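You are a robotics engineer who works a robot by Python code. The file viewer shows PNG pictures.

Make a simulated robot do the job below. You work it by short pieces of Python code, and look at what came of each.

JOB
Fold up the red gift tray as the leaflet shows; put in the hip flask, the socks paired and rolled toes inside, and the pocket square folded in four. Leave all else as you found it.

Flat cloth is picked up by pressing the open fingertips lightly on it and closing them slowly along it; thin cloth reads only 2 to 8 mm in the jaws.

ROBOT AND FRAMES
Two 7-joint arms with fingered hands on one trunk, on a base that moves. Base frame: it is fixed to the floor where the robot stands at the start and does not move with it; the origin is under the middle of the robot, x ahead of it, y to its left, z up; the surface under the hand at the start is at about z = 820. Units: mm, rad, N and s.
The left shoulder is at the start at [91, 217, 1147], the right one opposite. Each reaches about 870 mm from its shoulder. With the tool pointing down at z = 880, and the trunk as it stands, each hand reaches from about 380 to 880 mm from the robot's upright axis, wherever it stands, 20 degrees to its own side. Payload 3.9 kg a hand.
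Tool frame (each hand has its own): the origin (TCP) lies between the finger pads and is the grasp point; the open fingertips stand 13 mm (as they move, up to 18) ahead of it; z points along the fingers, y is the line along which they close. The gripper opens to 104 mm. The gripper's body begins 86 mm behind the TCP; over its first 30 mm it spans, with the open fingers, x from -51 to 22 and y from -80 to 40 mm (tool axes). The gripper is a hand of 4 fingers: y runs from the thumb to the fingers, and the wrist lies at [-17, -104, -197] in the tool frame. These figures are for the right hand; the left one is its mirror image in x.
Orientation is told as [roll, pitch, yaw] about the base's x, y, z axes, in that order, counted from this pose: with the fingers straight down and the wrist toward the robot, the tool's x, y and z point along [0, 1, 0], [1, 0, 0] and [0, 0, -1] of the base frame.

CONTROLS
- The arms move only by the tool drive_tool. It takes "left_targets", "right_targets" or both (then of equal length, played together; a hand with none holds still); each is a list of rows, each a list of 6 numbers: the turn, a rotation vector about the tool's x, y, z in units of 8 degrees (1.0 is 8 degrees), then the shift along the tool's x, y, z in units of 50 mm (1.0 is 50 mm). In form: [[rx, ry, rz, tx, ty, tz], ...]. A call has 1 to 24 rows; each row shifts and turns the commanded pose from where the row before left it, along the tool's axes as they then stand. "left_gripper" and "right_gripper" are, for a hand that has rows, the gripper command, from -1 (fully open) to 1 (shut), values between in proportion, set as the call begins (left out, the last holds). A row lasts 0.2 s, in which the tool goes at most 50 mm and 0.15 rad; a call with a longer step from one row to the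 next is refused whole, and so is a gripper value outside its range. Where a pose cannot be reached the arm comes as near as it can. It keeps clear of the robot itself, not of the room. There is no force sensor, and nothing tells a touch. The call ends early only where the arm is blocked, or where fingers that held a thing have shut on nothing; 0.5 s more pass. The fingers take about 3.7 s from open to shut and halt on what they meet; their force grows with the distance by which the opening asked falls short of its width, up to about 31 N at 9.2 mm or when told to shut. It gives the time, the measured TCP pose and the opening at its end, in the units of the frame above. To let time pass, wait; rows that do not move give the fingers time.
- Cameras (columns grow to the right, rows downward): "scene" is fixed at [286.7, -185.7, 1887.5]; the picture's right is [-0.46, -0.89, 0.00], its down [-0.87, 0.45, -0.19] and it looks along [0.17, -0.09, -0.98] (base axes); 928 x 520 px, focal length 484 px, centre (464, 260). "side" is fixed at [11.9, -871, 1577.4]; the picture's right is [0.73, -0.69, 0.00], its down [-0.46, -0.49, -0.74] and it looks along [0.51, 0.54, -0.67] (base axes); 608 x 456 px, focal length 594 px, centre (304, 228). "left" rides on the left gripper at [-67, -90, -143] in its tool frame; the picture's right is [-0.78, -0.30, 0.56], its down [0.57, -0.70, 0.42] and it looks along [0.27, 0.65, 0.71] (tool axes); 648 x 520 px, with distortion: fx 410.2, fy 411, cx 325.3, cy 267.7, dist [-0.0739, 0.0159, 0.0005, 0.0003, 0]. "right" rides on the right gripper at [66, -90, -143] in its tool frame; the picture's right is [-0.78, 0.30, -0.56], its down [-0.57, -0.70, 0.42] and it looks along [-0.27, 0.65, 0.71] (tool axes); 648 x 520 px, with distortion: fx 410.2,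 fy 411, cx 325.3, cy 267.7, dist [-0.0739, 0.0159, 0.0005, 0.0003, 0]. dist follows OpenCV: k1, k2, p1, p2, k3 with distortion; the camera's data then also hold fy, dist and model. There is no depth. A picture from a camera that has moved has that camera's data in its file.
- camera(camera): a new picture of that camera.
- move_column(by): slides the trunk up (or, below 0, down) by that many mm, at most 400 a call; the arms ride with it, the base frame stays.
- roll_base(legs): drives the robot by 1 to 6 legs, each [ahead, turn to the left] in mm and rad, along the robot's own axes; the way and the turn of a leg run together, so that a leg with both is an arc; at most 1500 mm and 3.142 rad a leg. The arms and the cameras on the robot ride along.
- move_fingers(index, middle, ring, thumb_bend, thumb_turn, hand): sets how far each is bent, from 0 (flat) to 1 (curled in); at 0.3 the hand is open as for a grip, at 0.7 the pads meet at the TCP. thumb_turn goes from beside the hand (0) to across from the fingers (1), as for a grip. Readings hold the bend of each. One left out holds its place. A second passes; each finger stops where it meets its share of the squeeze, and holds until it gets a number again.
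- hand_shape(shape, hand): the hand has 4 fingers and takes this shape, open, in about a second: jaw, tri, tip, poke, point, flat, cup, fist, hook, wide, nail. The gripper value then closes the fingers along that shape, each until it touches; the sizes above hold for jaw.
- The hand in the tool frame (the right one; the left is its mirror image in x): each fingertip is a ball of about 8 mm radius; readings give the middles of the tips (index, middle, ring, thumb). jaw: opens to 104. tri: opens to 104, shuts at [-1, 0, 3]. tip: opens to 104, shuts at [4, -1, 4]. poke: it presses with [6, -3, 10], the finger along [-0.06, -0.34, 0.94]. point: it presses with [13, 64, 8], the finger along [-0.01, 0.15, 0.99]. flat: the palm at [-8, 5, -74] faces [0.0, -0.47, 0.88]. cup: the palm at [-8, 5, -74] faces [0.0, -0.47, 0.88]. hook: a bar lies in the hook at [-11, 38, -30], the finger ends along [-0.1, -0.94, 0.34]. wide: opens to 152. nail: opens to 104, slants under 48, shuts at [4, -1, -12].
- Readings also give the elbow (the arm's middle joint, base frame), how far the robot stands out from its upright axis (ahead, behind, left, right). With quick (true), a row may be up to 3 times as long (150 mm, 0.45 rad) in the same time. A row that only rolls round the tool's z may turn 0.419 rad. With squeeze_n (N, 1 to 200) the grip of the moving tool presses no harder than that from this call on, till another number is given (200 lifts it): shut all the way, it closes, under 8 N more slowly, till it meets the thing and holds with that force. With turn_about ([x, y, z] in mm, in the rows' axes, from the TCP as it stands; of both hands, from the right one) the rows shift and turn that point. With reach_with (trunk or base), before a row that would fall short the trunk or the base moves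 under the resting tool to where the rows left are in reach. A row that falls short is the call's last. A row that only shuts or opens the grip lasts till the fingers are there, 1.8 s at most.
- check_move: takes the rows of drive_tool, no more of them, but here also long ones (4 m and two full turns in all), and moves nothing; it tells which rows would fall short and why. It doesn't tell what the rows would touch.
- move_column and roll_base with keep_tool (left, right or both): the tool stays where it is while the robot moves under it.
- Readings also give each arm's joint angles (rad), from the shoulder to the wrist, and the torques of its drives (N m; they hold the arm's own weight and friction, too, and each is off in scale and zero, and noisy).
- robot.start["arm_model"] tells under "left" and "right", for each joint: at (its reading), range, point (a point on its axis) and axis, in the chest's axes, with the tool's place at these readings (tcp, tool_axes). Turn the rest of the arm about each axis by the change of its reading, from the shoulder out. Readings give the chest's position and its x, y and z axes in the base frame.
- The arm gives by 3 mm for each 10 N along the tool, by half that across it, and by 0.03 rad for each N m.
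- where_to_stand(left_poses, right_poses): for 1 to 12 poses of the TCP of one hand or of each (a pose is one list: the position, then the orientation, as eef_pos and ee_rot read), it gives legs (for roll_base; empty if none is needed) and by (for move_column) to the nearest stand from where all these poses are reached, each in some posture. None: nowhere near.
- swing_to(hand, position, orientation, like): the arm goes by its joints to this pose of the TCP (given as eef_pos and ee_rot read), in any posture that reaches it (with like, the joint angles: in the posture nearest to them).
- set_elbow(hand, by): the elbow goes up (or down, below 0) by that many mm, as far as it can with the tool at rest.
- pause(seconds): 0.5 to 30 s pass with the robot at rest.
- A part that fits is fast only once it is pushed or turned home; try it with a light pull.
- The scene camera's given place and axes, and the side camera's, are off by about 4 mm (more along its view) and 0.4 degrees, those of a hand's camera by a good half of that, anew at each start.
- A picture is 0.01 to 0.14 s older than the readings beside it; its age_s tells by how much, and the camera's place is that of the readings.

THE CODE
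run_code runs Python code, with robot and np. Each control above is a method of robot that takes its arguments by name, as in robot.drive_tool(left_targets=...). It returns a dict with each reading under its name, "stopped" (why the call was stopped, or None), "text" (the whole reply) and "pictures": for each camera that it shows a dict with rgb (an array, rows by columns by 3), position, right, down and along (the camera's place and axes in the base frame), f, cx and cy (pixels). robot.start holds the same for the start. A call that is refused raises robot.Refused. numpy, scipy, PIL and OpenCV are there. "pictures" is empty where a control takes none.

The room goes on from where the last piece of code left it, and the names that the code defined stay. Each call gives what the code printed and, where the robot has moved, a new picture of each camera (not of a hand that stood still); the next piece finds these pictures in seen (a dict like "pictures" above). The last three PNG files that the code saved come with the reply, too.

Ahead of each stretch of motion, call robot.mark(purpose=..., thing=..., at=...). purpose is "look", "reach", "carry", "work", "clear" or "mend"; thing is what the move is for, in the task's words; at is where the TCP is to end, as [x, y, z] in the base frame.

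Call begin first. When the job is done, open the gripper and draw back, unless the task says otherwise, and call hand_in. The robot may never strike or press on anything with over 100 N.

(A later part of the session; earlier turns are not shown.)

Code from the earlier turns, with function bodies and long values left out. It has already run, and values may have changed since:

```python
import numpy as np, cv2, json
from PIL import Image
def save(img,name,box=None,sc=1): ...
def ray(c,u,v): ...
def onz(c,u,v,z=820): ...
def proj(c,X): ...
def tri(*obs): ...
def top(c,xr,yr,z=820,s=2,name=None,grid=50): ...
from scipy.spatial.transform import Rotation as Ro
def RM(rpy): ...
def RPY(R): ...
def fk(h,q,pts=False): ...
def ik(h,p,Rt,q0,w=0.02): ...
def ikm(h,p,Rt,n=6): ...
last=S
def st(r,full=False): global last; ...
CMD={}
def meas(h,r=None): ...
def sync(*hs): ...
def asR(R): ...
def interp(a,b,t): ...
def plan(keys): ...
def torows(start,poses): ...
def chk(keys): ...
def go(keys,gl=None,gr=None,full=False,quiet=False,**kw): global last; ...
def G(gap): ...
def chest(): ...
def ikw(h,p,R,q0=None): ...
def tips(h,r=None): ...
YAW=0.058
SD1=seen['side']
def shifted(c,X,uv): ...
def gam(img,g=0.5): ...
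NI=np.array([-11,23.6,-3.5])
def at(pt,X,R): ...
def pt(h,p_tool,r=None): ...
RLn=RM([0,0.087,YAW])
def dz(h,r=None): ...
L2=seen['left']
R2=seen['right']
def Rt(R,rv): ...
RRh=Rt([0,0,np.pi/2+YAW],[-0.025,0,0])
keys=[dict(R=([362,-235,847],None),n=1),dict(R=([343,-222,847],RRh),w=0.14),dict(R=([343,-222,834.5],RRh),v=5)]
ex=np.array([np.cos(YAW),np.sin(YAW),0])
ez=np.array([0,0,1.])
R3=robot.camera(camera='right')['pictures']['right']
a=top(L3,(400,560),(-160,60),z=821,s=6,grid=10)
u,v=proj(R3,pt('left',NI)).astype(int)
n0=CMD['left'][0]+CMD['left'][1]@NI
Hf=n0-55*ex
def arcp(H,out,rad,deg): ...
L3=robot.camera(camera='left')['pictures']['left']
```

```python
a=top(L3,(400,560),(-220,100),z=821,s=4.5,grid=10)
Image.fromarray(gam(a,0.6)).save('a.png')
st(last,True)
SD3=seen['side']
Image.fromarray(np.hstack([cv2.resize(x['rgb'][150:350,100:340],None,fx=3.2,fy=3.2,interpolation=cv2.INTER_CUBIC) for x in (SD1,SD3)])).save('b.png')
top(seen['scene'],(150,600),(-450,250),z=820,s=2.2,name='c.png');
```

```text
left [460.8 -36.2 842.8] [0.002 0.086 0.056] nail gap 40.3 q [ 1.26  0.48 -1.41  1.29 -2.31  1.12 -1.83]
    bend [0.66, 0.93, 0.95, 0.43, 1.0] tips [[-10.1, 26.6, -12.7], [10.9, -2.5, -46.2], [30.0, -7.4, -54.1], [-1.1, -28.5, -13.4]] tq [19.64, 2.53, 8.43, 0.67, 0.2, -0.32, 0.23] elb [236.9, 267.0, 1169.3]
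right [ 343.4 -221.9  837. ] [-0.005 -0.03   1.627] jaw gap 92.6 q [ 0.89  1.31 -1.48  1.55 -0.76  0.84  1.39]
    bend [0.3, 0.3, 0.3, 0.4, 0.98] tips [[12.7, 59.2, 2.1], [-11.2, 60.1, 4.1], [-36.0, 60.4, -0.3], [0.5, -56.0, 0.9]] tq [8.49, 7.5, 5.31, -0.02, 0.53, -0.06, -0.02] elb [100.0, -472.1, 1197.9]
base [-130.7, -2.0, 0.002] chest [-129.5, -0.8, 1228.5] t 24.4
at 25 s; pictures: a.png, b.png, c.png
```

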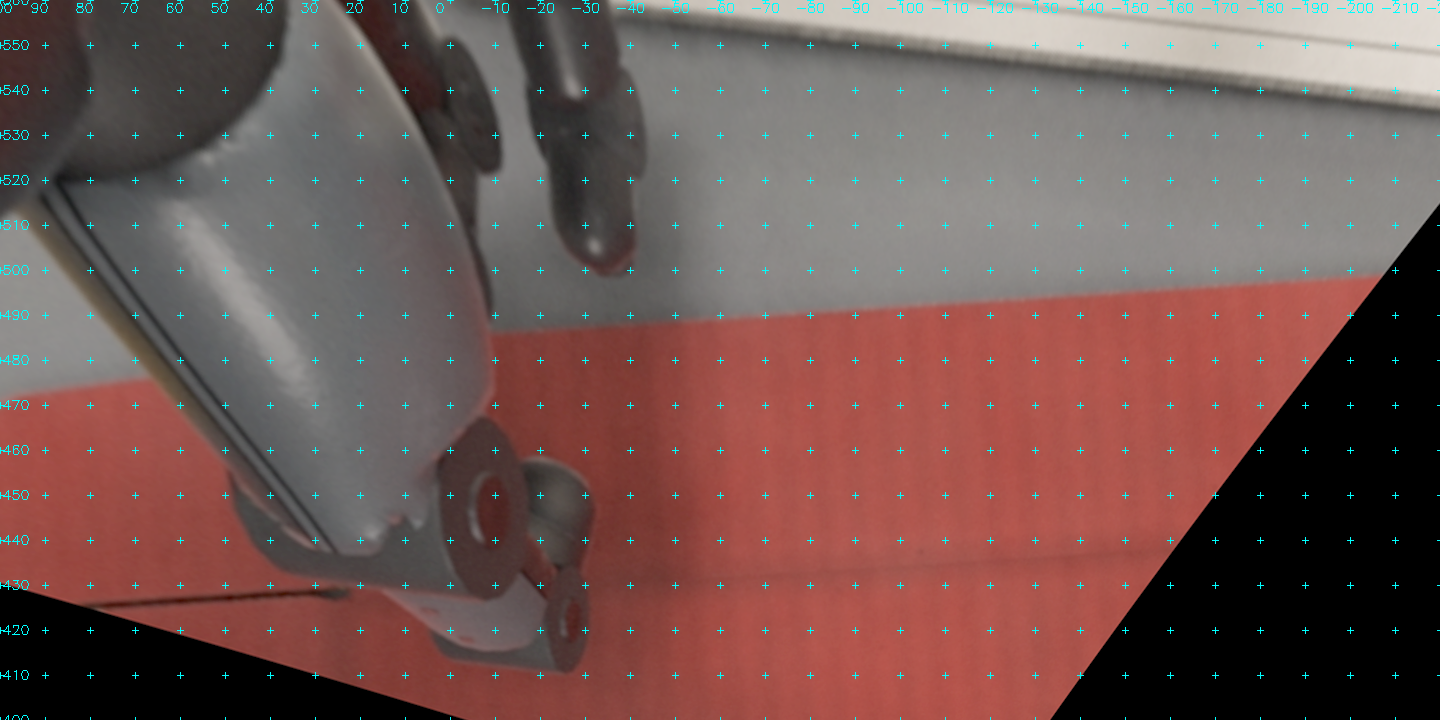

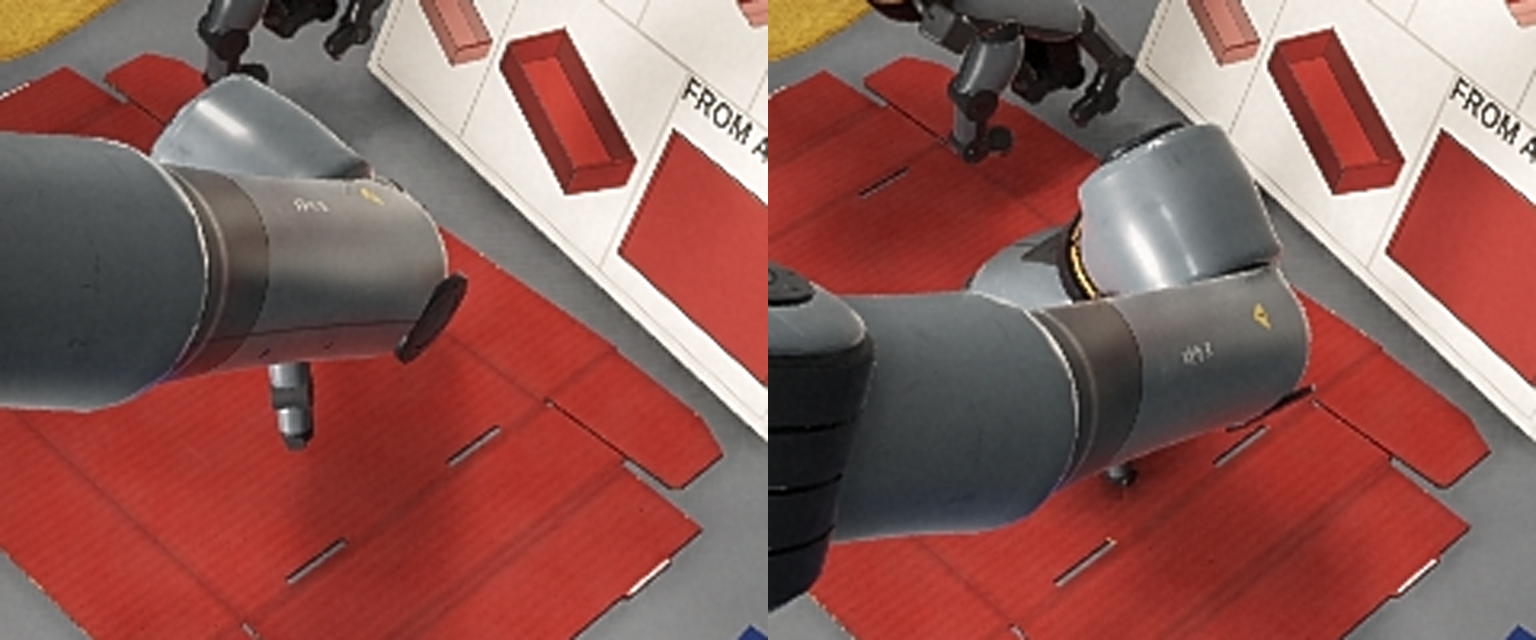

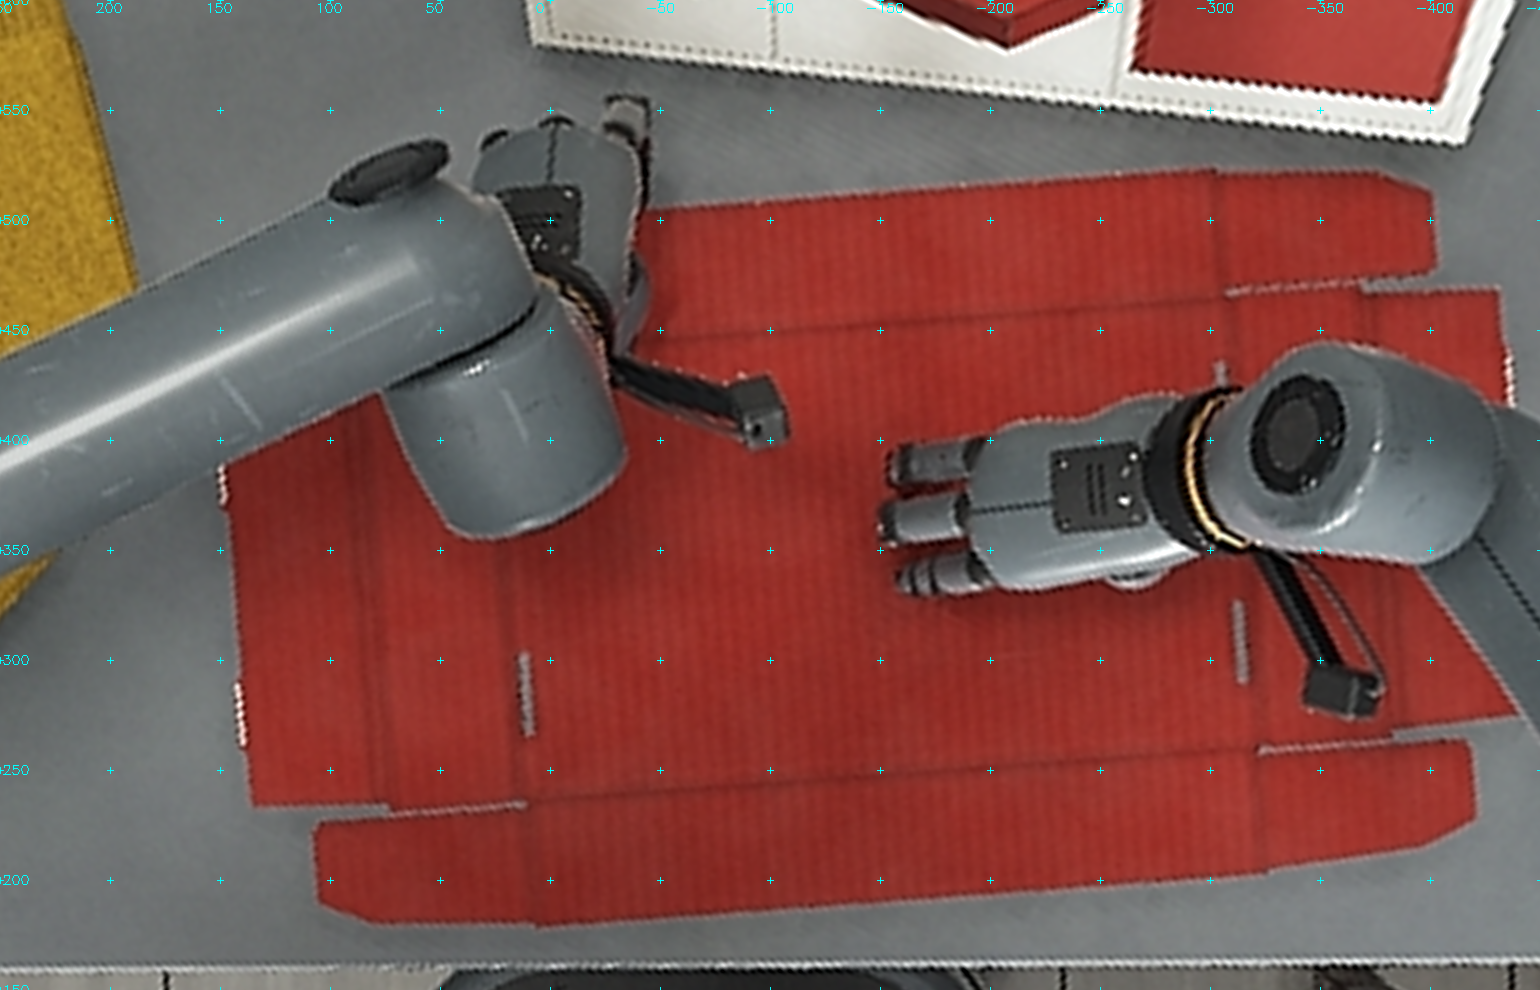

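```python
def wrench(h,tq1,tq0,r=None):
    r=r or last; p,R,Pn,Ax=fk(h,r[h+'_joint angles'],True); c,A=chest()
    J=np.cross(Ax,p-Pn)/1000
    w=np.array([1,1,1,1,3,3,3.]); F=np.linalg.lstsq(J*w[:,None],-(np.array(tq1)-np.array(tq0))*w,rcond=None)[0]
    return (A@F).round(1)   # force of the world on the hand
print('force in try 1',wrench('left',[17.06,1.24,6.02,1.99,0.74,0.16,0.22],[19.9,2.5,7.75,0.85,0.1,-0.38,0.3]))
YAW=0.073
ex=np.array([np.cos(YAW),np.sin(YAW),0]); ey=np.array([-np.sin(YAW),np.cos(YAW),0])
RLn=RM([0,0.15,YAW]); NI=np.array([-10.3,22.6,-4.0])
robot.mark(purpose='mend',thing='far long wall of the red gift tray',at=[476,-58,818])
r=go([dict(L=at(NI,[498,-68,832],RLn),R=(CMD['right'][0]-[0,0,3.5],None),n=3),dict(L=at(NI,[498,-68,821.5],RLn),n=3)],full=True)
def touch(h,step=1.5,n=6,thr=1.0,d=None):
    d=-ez if d is None else np.array(d,float)
    e0=(meas(h)[0]-CMD[h][0])@d; tq0=last[h+'_joint torques']; f0=np.array(last[h+'_fingertips'])
    for k in range(n):
        r=go([{h[0].upper():(CMD[h][0]+step*d,None)}],quiet=True)
        e=-((meas(h)[0]-CMD[h][0])@d-e0); df=np.abs(np.array(r[h+'_fingertips'])-f0).max()
        print(k,'cmd',CMD[h][0].round(1),'meas',meas(h)[0],'err %.1f df %.1f'%(e,df),'F',wrench(h,r[h+'_joint torques'],tq0))
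        if e+df>thr: break
    return r
tqfree=r['left_joint torques']
r=touch('left',step=2,thr=1.5)
print(pt('left',NI),r['left_fingertips'])
```

```text
force in try 1 [ 4.  -0.8  2.7]
left [474.7 -59.4 820.9] [-0.002  0.148  0.066] err [ 0.3  0.  -0. ] [-0.002 -0.002 -0.007] gap 40.3 q [ 1.25  0.34 -1.39  1.05 -2.24  1.08 -1.94]
    bend [0.66, 0.93, 0.95, 0.43, 1.0] tips [[-10.1, 26.6, -12.7], [10.9, -2.5, -46.2], [30.0, -7.4, -54.1], [-1.1, -28.5, -13.4]] tq [20.45, 2.18, 7.53, 0.89, 0.29, -0.34, 0.32]
right [ 343.4 -220.9  836.9] [-0.009 -0.03   1.63 ] err [0.4 1.1 5.9] [ 0.006 -0.009  0.001] gap 94.3 q [ 0.89  1.3  -1.48  1.54 -0.76  0.84  1.39]
    bend [0.3, 0.3, 0.3, 0.37, 0.98] tips [[12.7, 59.2, 2.1], [-11.1, 58.8, 4.2], [-36.0, 60.4, -0.3], [1.5, -56.7, 2.1]] tq [6.31, 7.11, 3.38, -1.37, -0.26, -0.49, -0.12]
0 cmd [474.4 -59.4 818.9] meas [474.3 -59.4 819. ] err 0.1 df 0.0 F [-0.1 -0.6  0.3]
1 cmd [474.4 -59.4 816.9] meas [475.3 -59.  818.1] err 1.2 df 1.3 F [ 0.1 -0.5  3. ]
[498.9 -67.8 818.8] [[-10.3, 25.3, -13.4], [10.9, -2.5, -46.2], [30.0, -7.4, -54.1], [-1.1, -28.5, -13.4]]
at 29 s; pictures: scene, left, side
```

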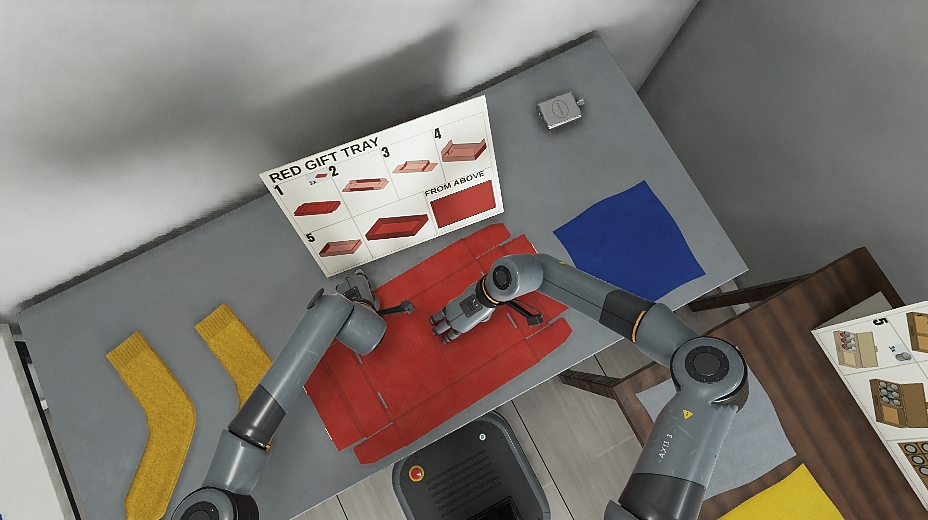

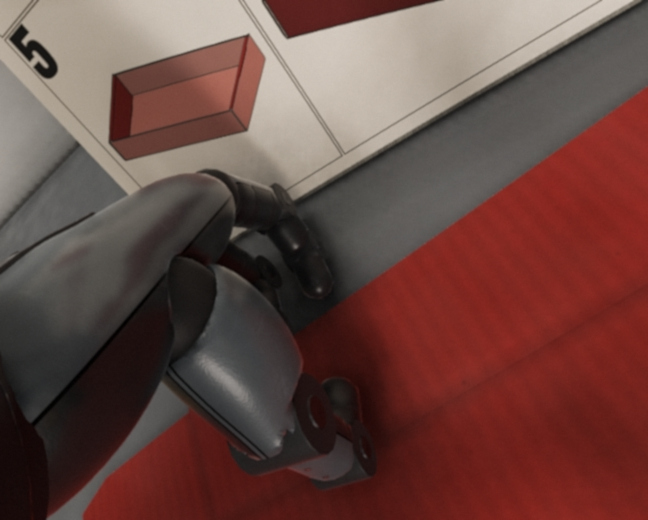

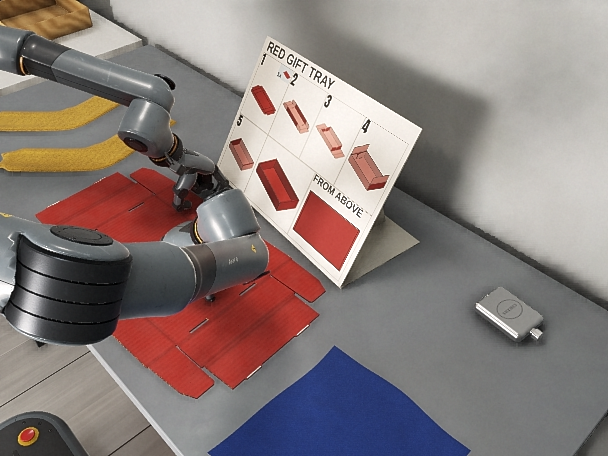

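```python
def lview(name='a.png',c=None):
    c=c or robot.camera(camera='left')['pictures']['left']
    save(gam(c['rgb'],0.6),name,(270,220,400,350),8); return c
robot.mark(purpose='work',thing='far long wall of the red gift tray',at=[460,-60,817])
ims=[]
for s in (10,5):
    r=go([dict(L=(CMD['left'][0]-s*ex,None),v=4)],full=True)
    print('F',wrench('left',r['left_joint torques'],tqfree))
    c=robot.camera(camera='left')['pictures']['left']
    ims.append(gam(top(c,(460,530),(-110,-30),z=821,s=9,grid=10),0.6))
Image.fromarray(np.hstack(ims)).save('a.png')
```

```text
left [466.2 -59.9 819.3] [-0.004  0.141  0.066] err [1.8 0.2 2.4] [-0.003 -0.009 -0.006] gap 40.9 q [ 1.23  0.35 -1.38  1.1  -2.28  1.1  -1.91]
    bend [0.64, 0.93, 0.95, 0.43, 1.0] tips [[-10.0, 28.5, -11.7], [10.9, -2.5, -46.2], [30.0, -7.4, -54.1], [-1.1, -28.5, -13.4]] tq [17.0, 2.38, 5.85, 1.51, 0.58, 0.15, 0.21]
F [ 2.3 -1.1  4.2]
left [462.9 -59.3 819.9] [-0.005  0.138  0.068] err [3.5 1.2 3. ] [-0.004 -0.012 -0.004] gap 42.2 q [ 1.23  0.36 -1.38  1.12 -2.29  1.1  -1.89]
    bend [0.62, 0.93, 0.95, 0.43, 1.0] tips [[-10.0, 28.8, -10.4], [10.9, -2.5, -46.2], [30.0, -7.4, -54.1], [-1.1, -28.5, -13.4]] tq [15.34, 0.07, 4.94, 2.28, 1.51, 0.38, 0.06]
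F [ 6.5 -0.5  5.3]
at 31 s; pictures: scene, left, side, a.png
```

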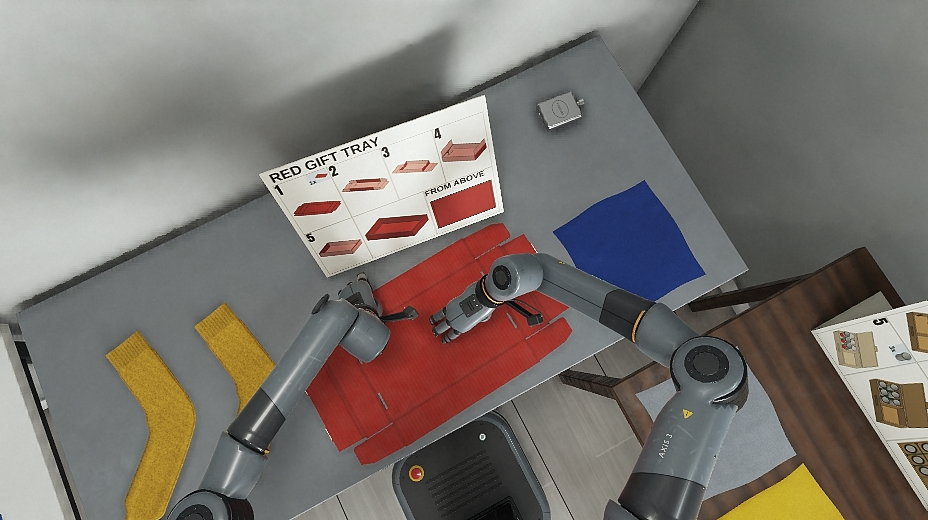

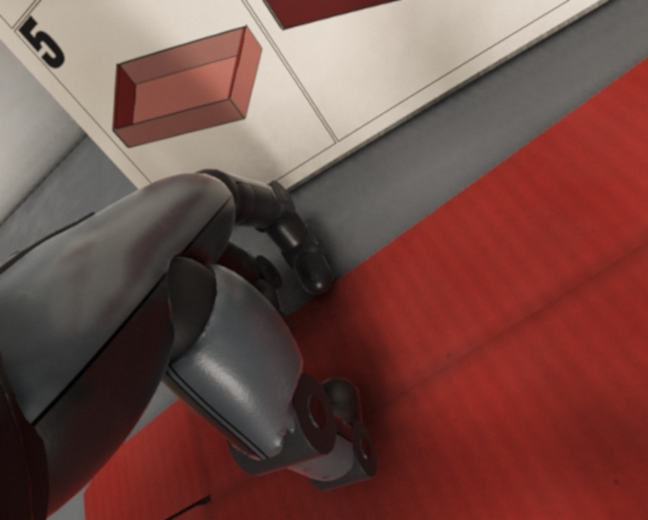

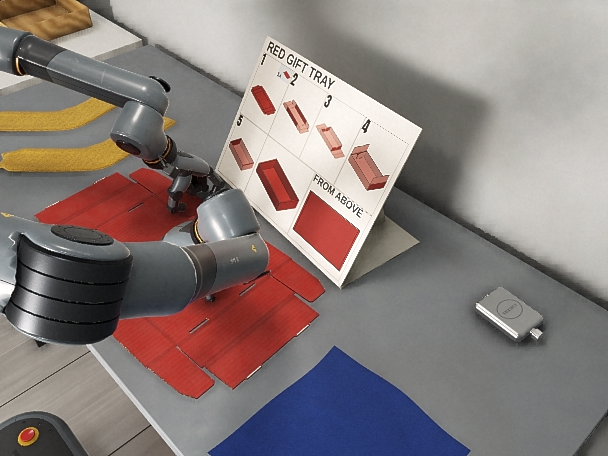

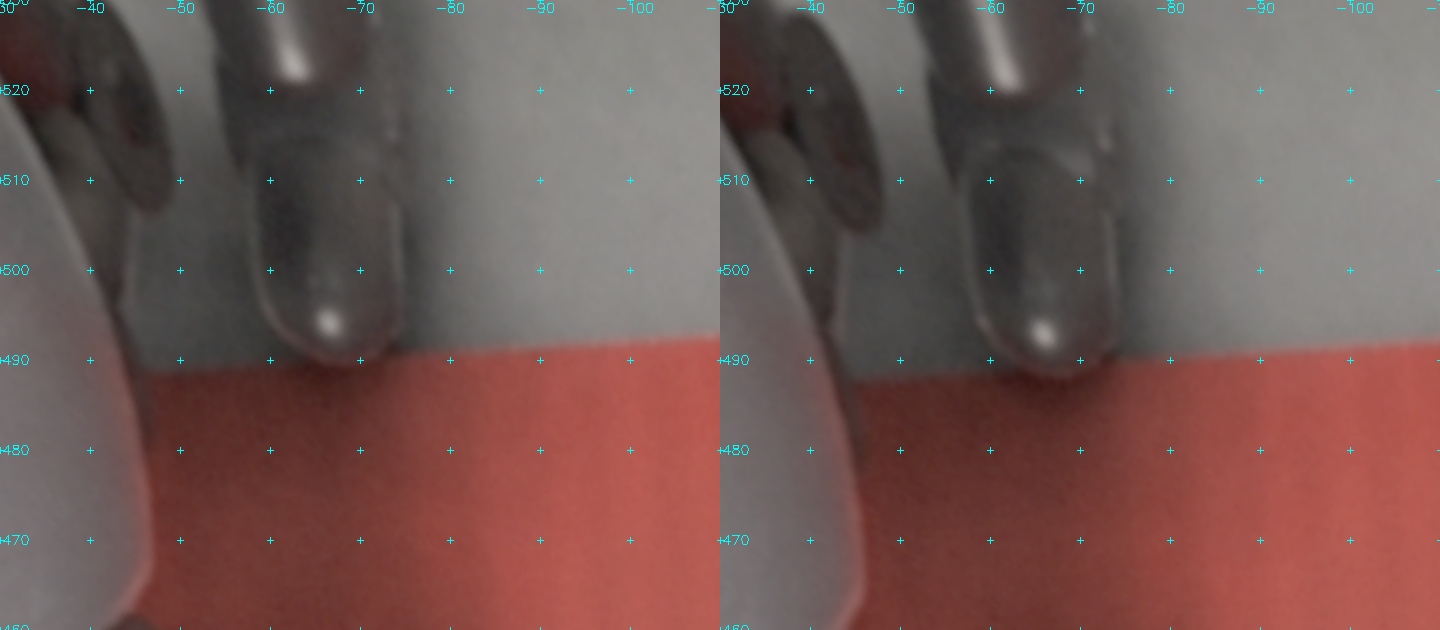

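```python
n0=CMD['left'][0]+CMD['left'][1]@NI; print(n0)
r=go([dict(L=(CMD['left'][0]+[0,0,11]-1.0*ex,None),v=2.5)],full=True)
print('F',wrench('left',r['left_joint torques'],tqfree))
c=robot.camera(camera='left')['pictures']['left']
save(gam(c['rgb'],0.6),'a.png',(230,170,480,400),5)
```

```text
[483.03994975 -69.09402772 817.5       ]
left [458.6 -59.8 827.1] [0.002 0.147 0.07 ] err [ 0.2  0.8 -0.8] [ 0.002 -0.003 -0.003] gap 39.3 q [ 1.24  0.37 -1.38  1.14 -2.27  1.13 -1.89]
    bend [0.67, 0.93, 0.95, 0.43, 1.0] tips [[-10.1, 25.8, -11.7], [10.9, -2.5, -46.2], [30.0, -7.4, -54.1], [-1.1, -28.5, -13.4]] tq [19.95, 2.7, 7.8, 1.05, 0.21, -0.35, 0.29]
F [-0.3 -0.2  0.4]
at 34 s; pictures: scene, left, side, a.png
```

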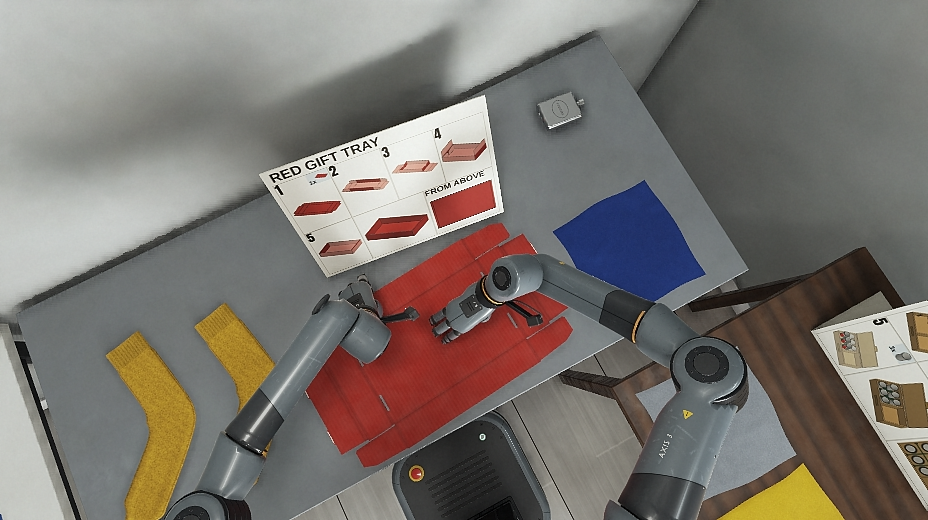

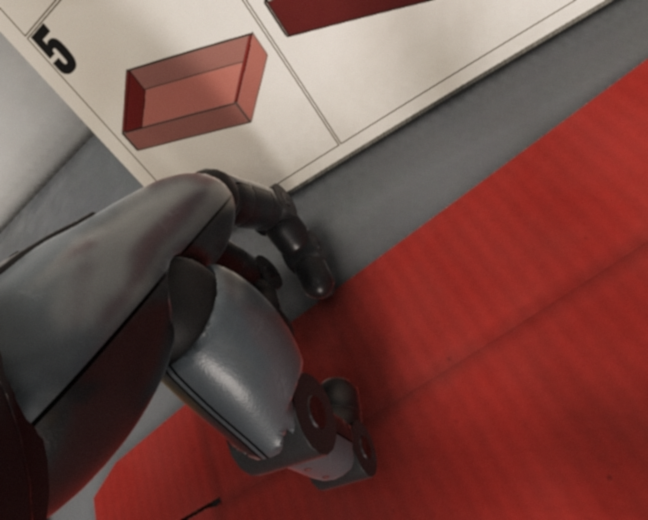

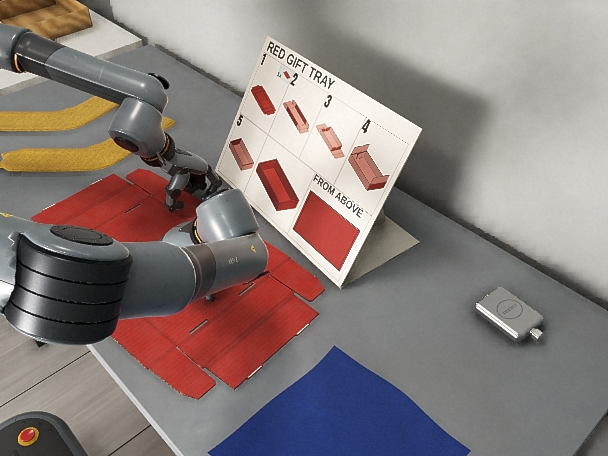

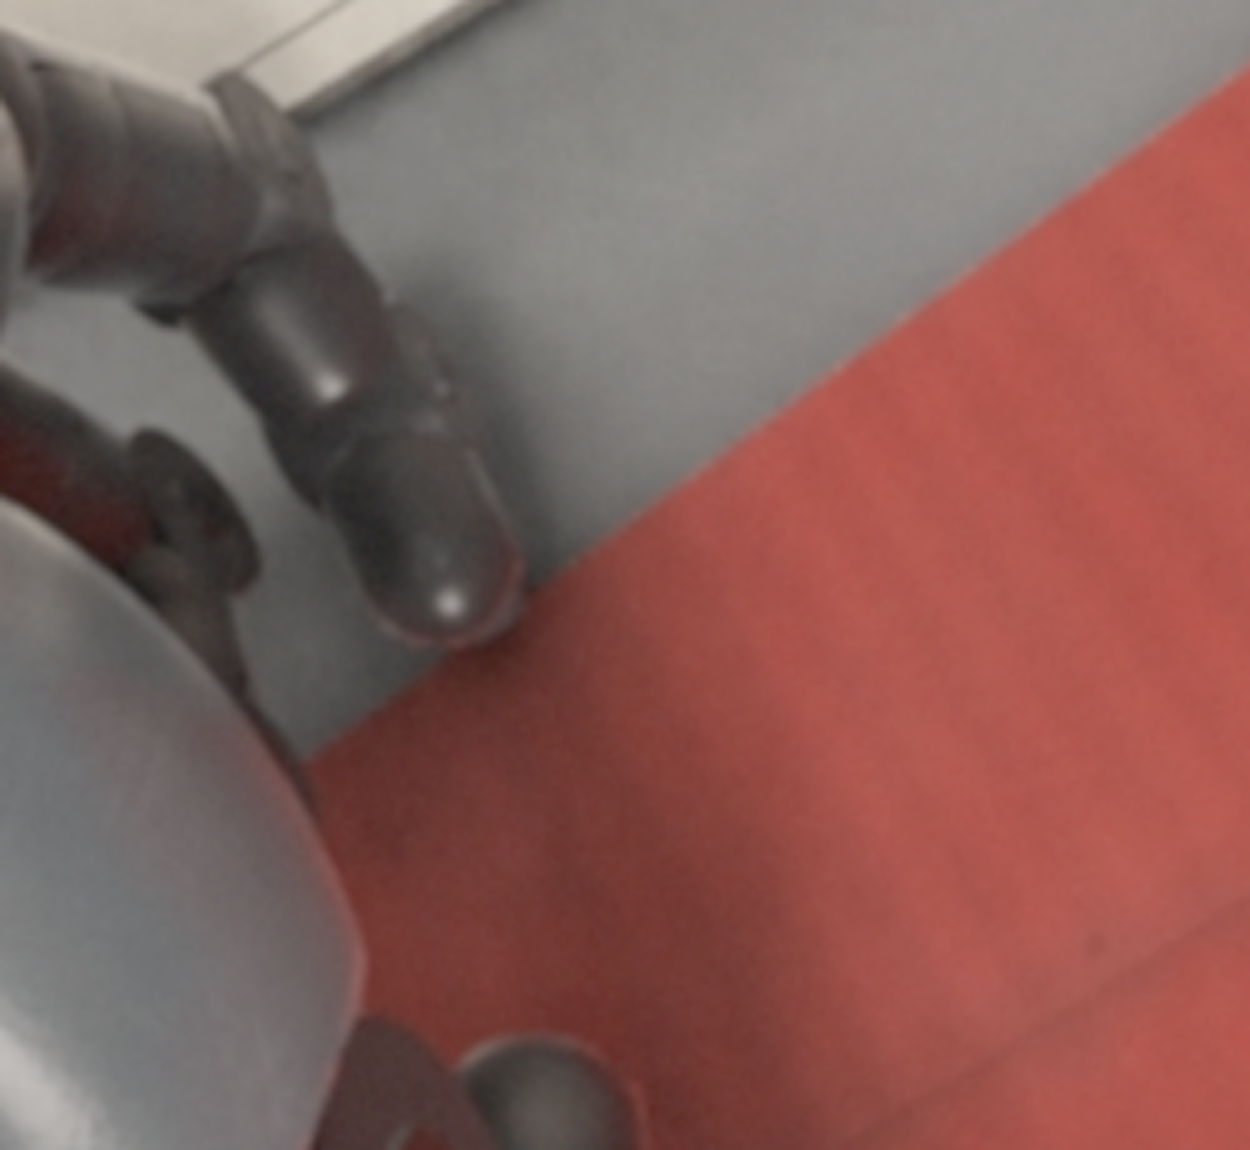

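```python
a=top(c,(400,560),(-220,100),z=821,s=4.5,grid=10)
Image.fromarray(gam(a,0.6)).save('a.png')
st(last,True)
SD4=seen['side']
Image.fromarray(np.hstack([cv2.resize(x['rgb'][240:400,180:340],None,fx=5,fy=5,interpolation=cv2.INTER_CUBIC) for x in (SD3,SD4)])).save('b.png')
R4=robot.camera(camera='right')['pictures']['right']
save(gam(R4['rgb'],0.7),'c.png',(0,380,340,520),4)
```

```text
left [458.6 -59.8 827.1] [0.002 0.147 0.07 ] nail gap 39.3 q [ 1.24  0.37 -1.38  1.14 -2.27  1.13 -1.89]
    bend [0.67, 0.93, 0.95, 0.43, 1.0] tips [[-10.1, 25.8, -11.7], [10.9, -2.5, -46.2], [30.0, -7.4, -54.1], [-1.1, -28.5, -13.4]] tq [19.95, 2.7, 7.8, 1.05, 0.21, -0.35, 0.29] elb [236.1, 238.0, 1154.1]
right [ 343.  -221.   836.7] [-0.007 -0.028  1.627] jaw gap 92.8 q [ 0.89  1.31 -1.48  1.55 -0.76  0.84  1.39]
    bend [0.3, 0.3, 0.3, 0.4, 0.98] tips [[12.7, 59.2, 2.1], [-11.7, 59.6, 4.1], [-36.0, 60.4, -0.3], [-0.3, -57.2, 0.9]] tq [7.63, 7.33, 3.9, -0.96, -0.25, -0.85, -0.18] elb [100.2, -471.0, 1196.9]
base [-130.8, -2.0, 0.002] chest [-130.2, -0.3, 1228.3] t 34.3
at 36 s; pictures: a.png, b.png, c.png
```

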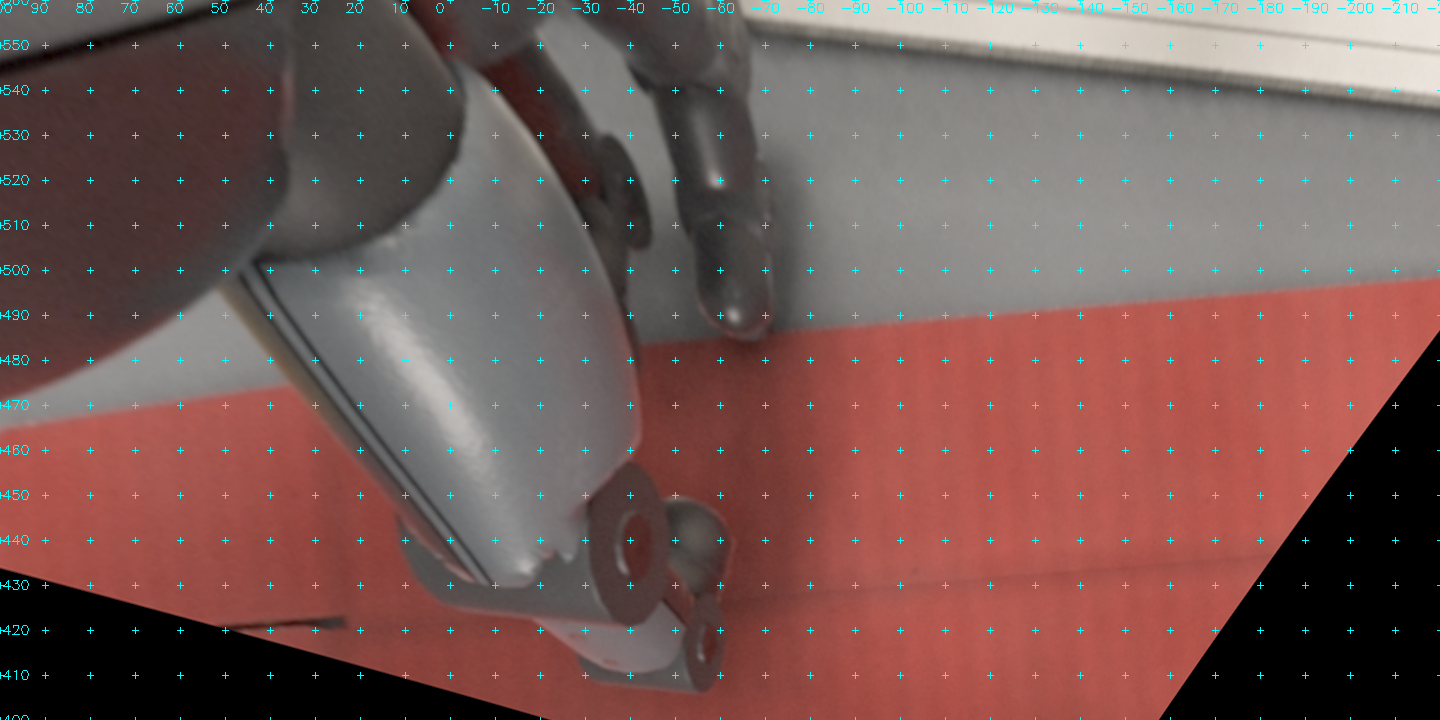

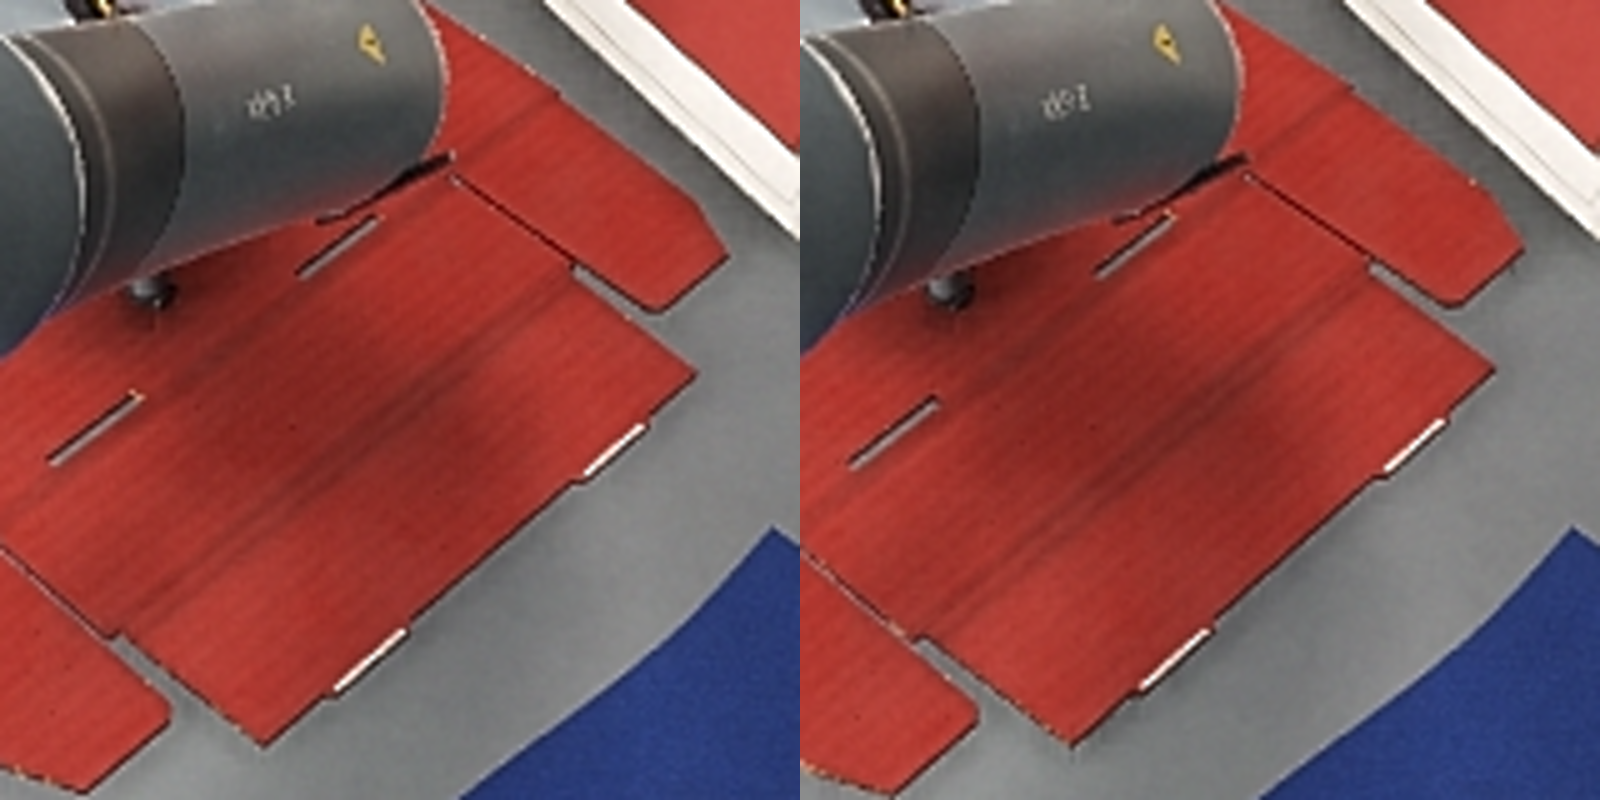

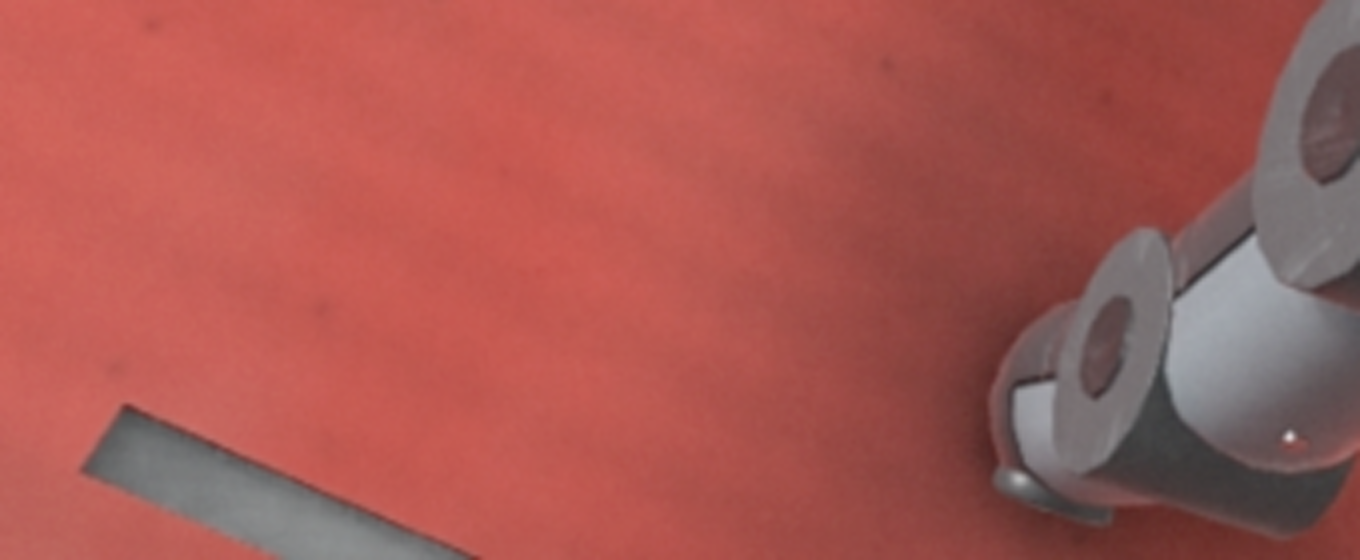

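```python
top(R4,(120,560),(-380,200),z=826,s=2.5,name='a.png')
top(robot.camera(camera='scene')['pictures']['scene'],(100,600),(-520,250),z=820,s=2,name='b.png');
```

```text
at 38 s; pictures: a.png, b.png
```

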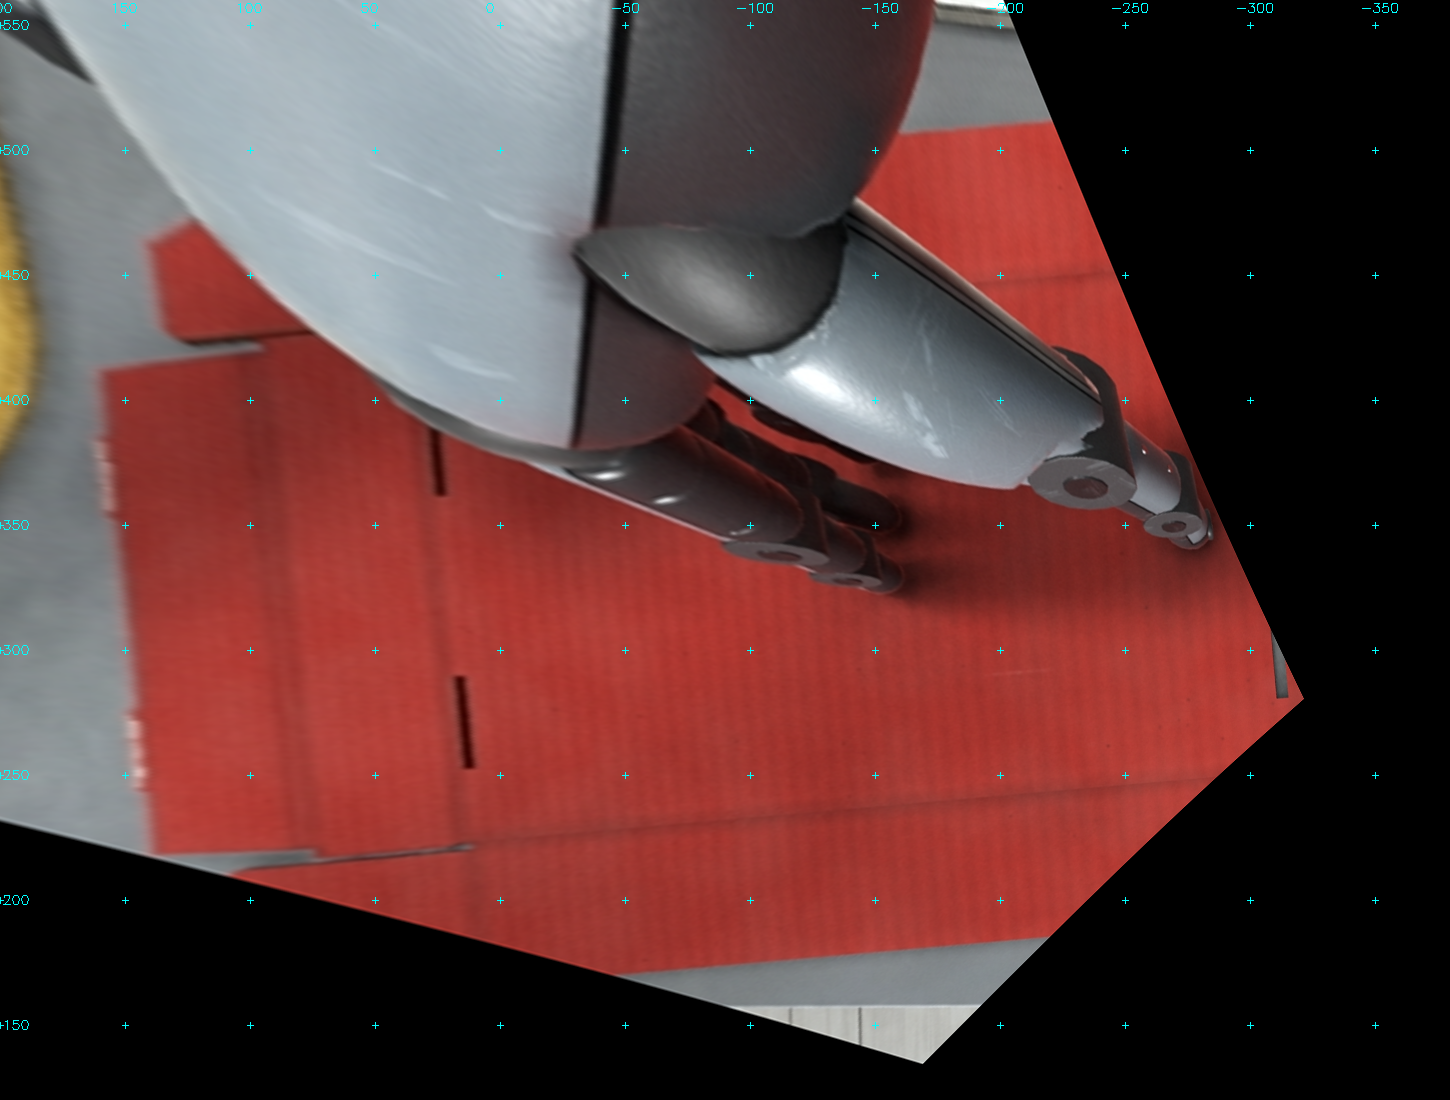

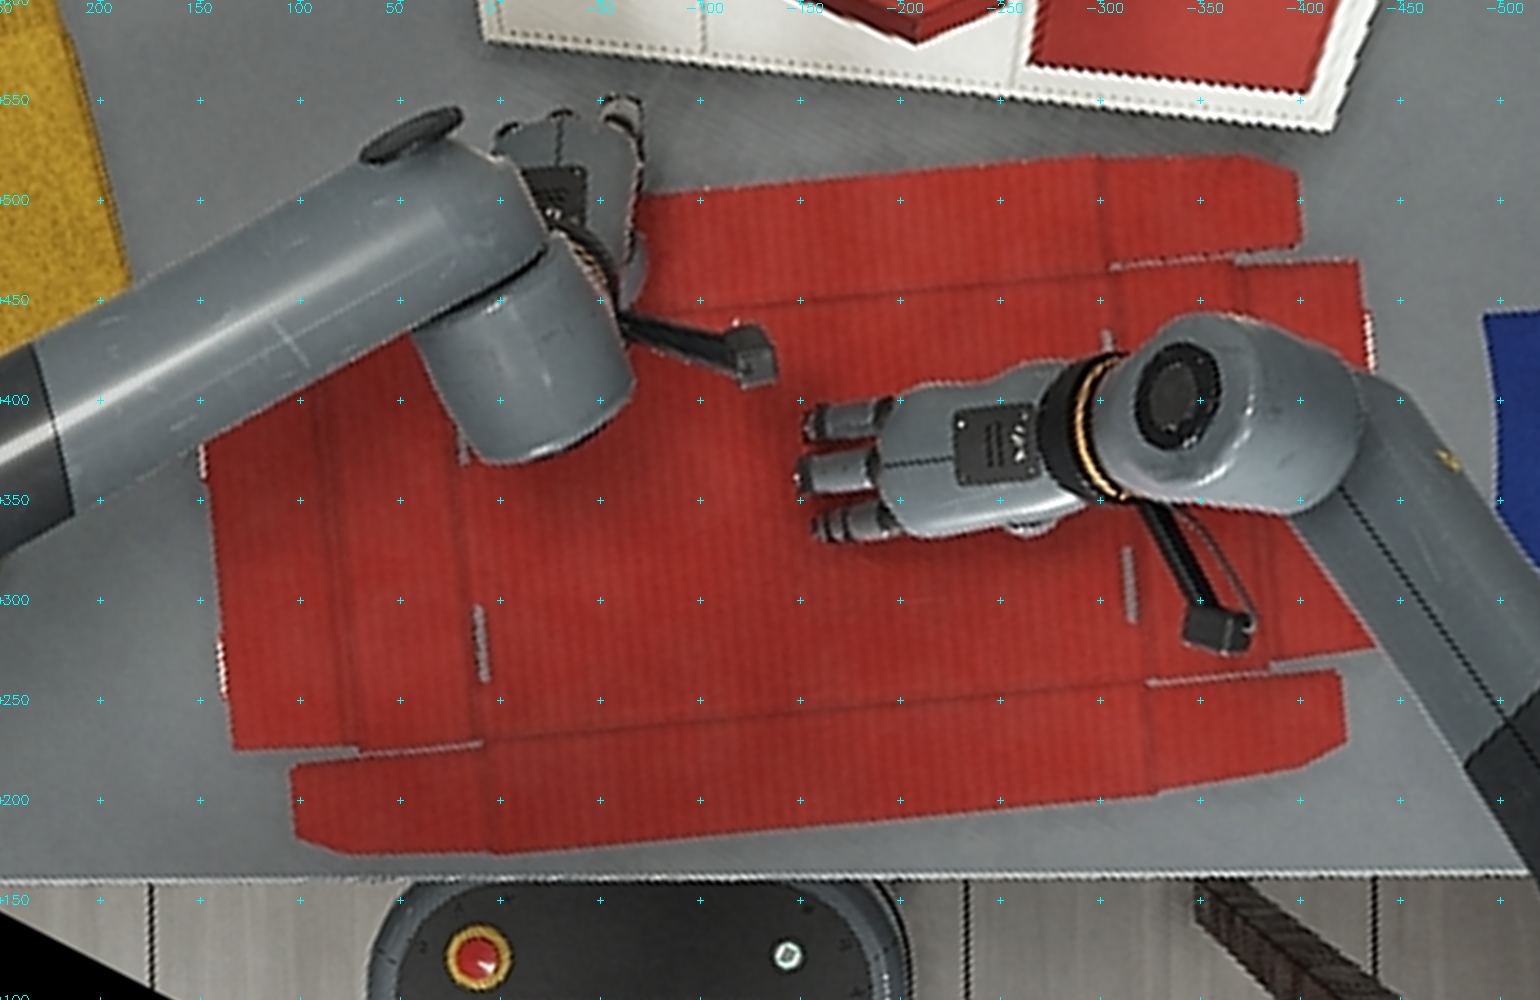

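```python
robot.mark(purpose='work',thing='red gift tray blank, drawn to the table edge',at=[210,-222,835])
Rz=lambda a: Ro.from_rotvec([0,0,a]).as_matrix()
RRh=Rz(-0.087)@CMD['right'][1]
r=go([dict(L=([478,-60,838],RM([0,0.08,0.04])),R=([343,-222,834],None),n=2),dict(L=([497,-60,838],RM([0,0,0.005])),R=([343,-222,834],RRh),n=4)])
b0=np.array(r['robot x, y, heading'])
def rode(r0,r1):
    a=np.array(r0['robot x, y, heading']); b=np.array(r1['robot x, y, heading']); Q=Rz(b[2]-a[2])
    for h in CMD: CMD[h]=(Q@(CMD[h][0]-[a[0],a[1],0])+[b[0],b[1],0],Q@CMD[h][1])
r0=r
r=robot.roll_base(legs=[[-133,0]]); st(r); rode(r0,r); print(CMD['left'][0],CMD['right'][0])
r=robot.hand_shape(shape='hook',hand='left'); st(r,True)
R5=robot.camera(camera='right')['pictures']['right'];L5=robot.camera(camera='left')['pictures']['left']
top(R5,(0,440),(-380,200),z=826,s=2.3,name='a.png')
top(L5,(250,480),(-250,100),z=821,s=3.5,name='b.png',grid=10);
```

```text
left [496.6 -59.7 837.5] [ 0.    -0.002  0.002] err [-0.4  0.3 -0.5] [ 0.    -0.002 -0.003] gap 39.9 q [ 1.27  0.38 -1.4   1.13 -2.38  1.03 -1.87]
right [ 344.  -221.9  837.3] [-0.003 -0.03   1.543] err [1.  0.1 3.3] [ 0.005 -0.003  0.001] gap 92.0 q [ 0.88  1.33 -1.48  1.58 -0.76  0.78  1.45]
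left [361.3 -60.4 837.6] [ 0.    -0.002  0.002] nail gap 39.9 q [ 1.27  0.38 -1.4   1.13 -2.38  1.03 -1.87]
right [ 208.  -222.1  836.5] [-0.004 -0.033  1.541] jaw gap 94.5 q [ 0.87  1.33 -1.48  1.58 -0.75  0.78  1.45]
[365.61474452 -60.24448484 838.        ] [ 211.93905231 -222.55216063  834.        ]
left [361.4 -60.5 837.4] [ 0.    -0.002  0.002] hook gap 39.9 q [ 1.27  0.38 -1.4   1.13 -2.38  1.03 -1.87]
    bend [0.58, 0.5, 0.55, 0.78, 0.13] tips [[-11.4, 35.0, -15.1], [10.7, 40.3, -8.7], [33.0, 33.6, -13.5], [-50.9, 48.0, -41.6]] tq [20.39, 2.85, 7.95, 0.69, -0.01, -0.38, 0.37] elb [103.1, 236.0, 1162.2]
right [ 208.  -222.4  837.2] [-0.003 -0.03   1.541] jaw gap 93.9 q [ 0.88  1.33 -1.48  1.58 -0.76  0.78  1.45]
    bend [0.3, 0.3, 0.3, 0.4, 0.98] tips [[12.7, 59.2, 2.1], [-11.6, 59.6, 4.1], [-36.0, 60.4, -0.3], [1.1, -55.1, 1.8]] tq [8.97, 7.3, 5.92, 0.18, 0.83, 0.47, 0.07] elb [-41.9, -475.9, 1201.0]
base [-262.3, -3.5, 0.004] chest [-264.4, -1.0, 1228.3] t 44.4
at 45 s; pictures: scene, right, left, side, a.png, b.png
```

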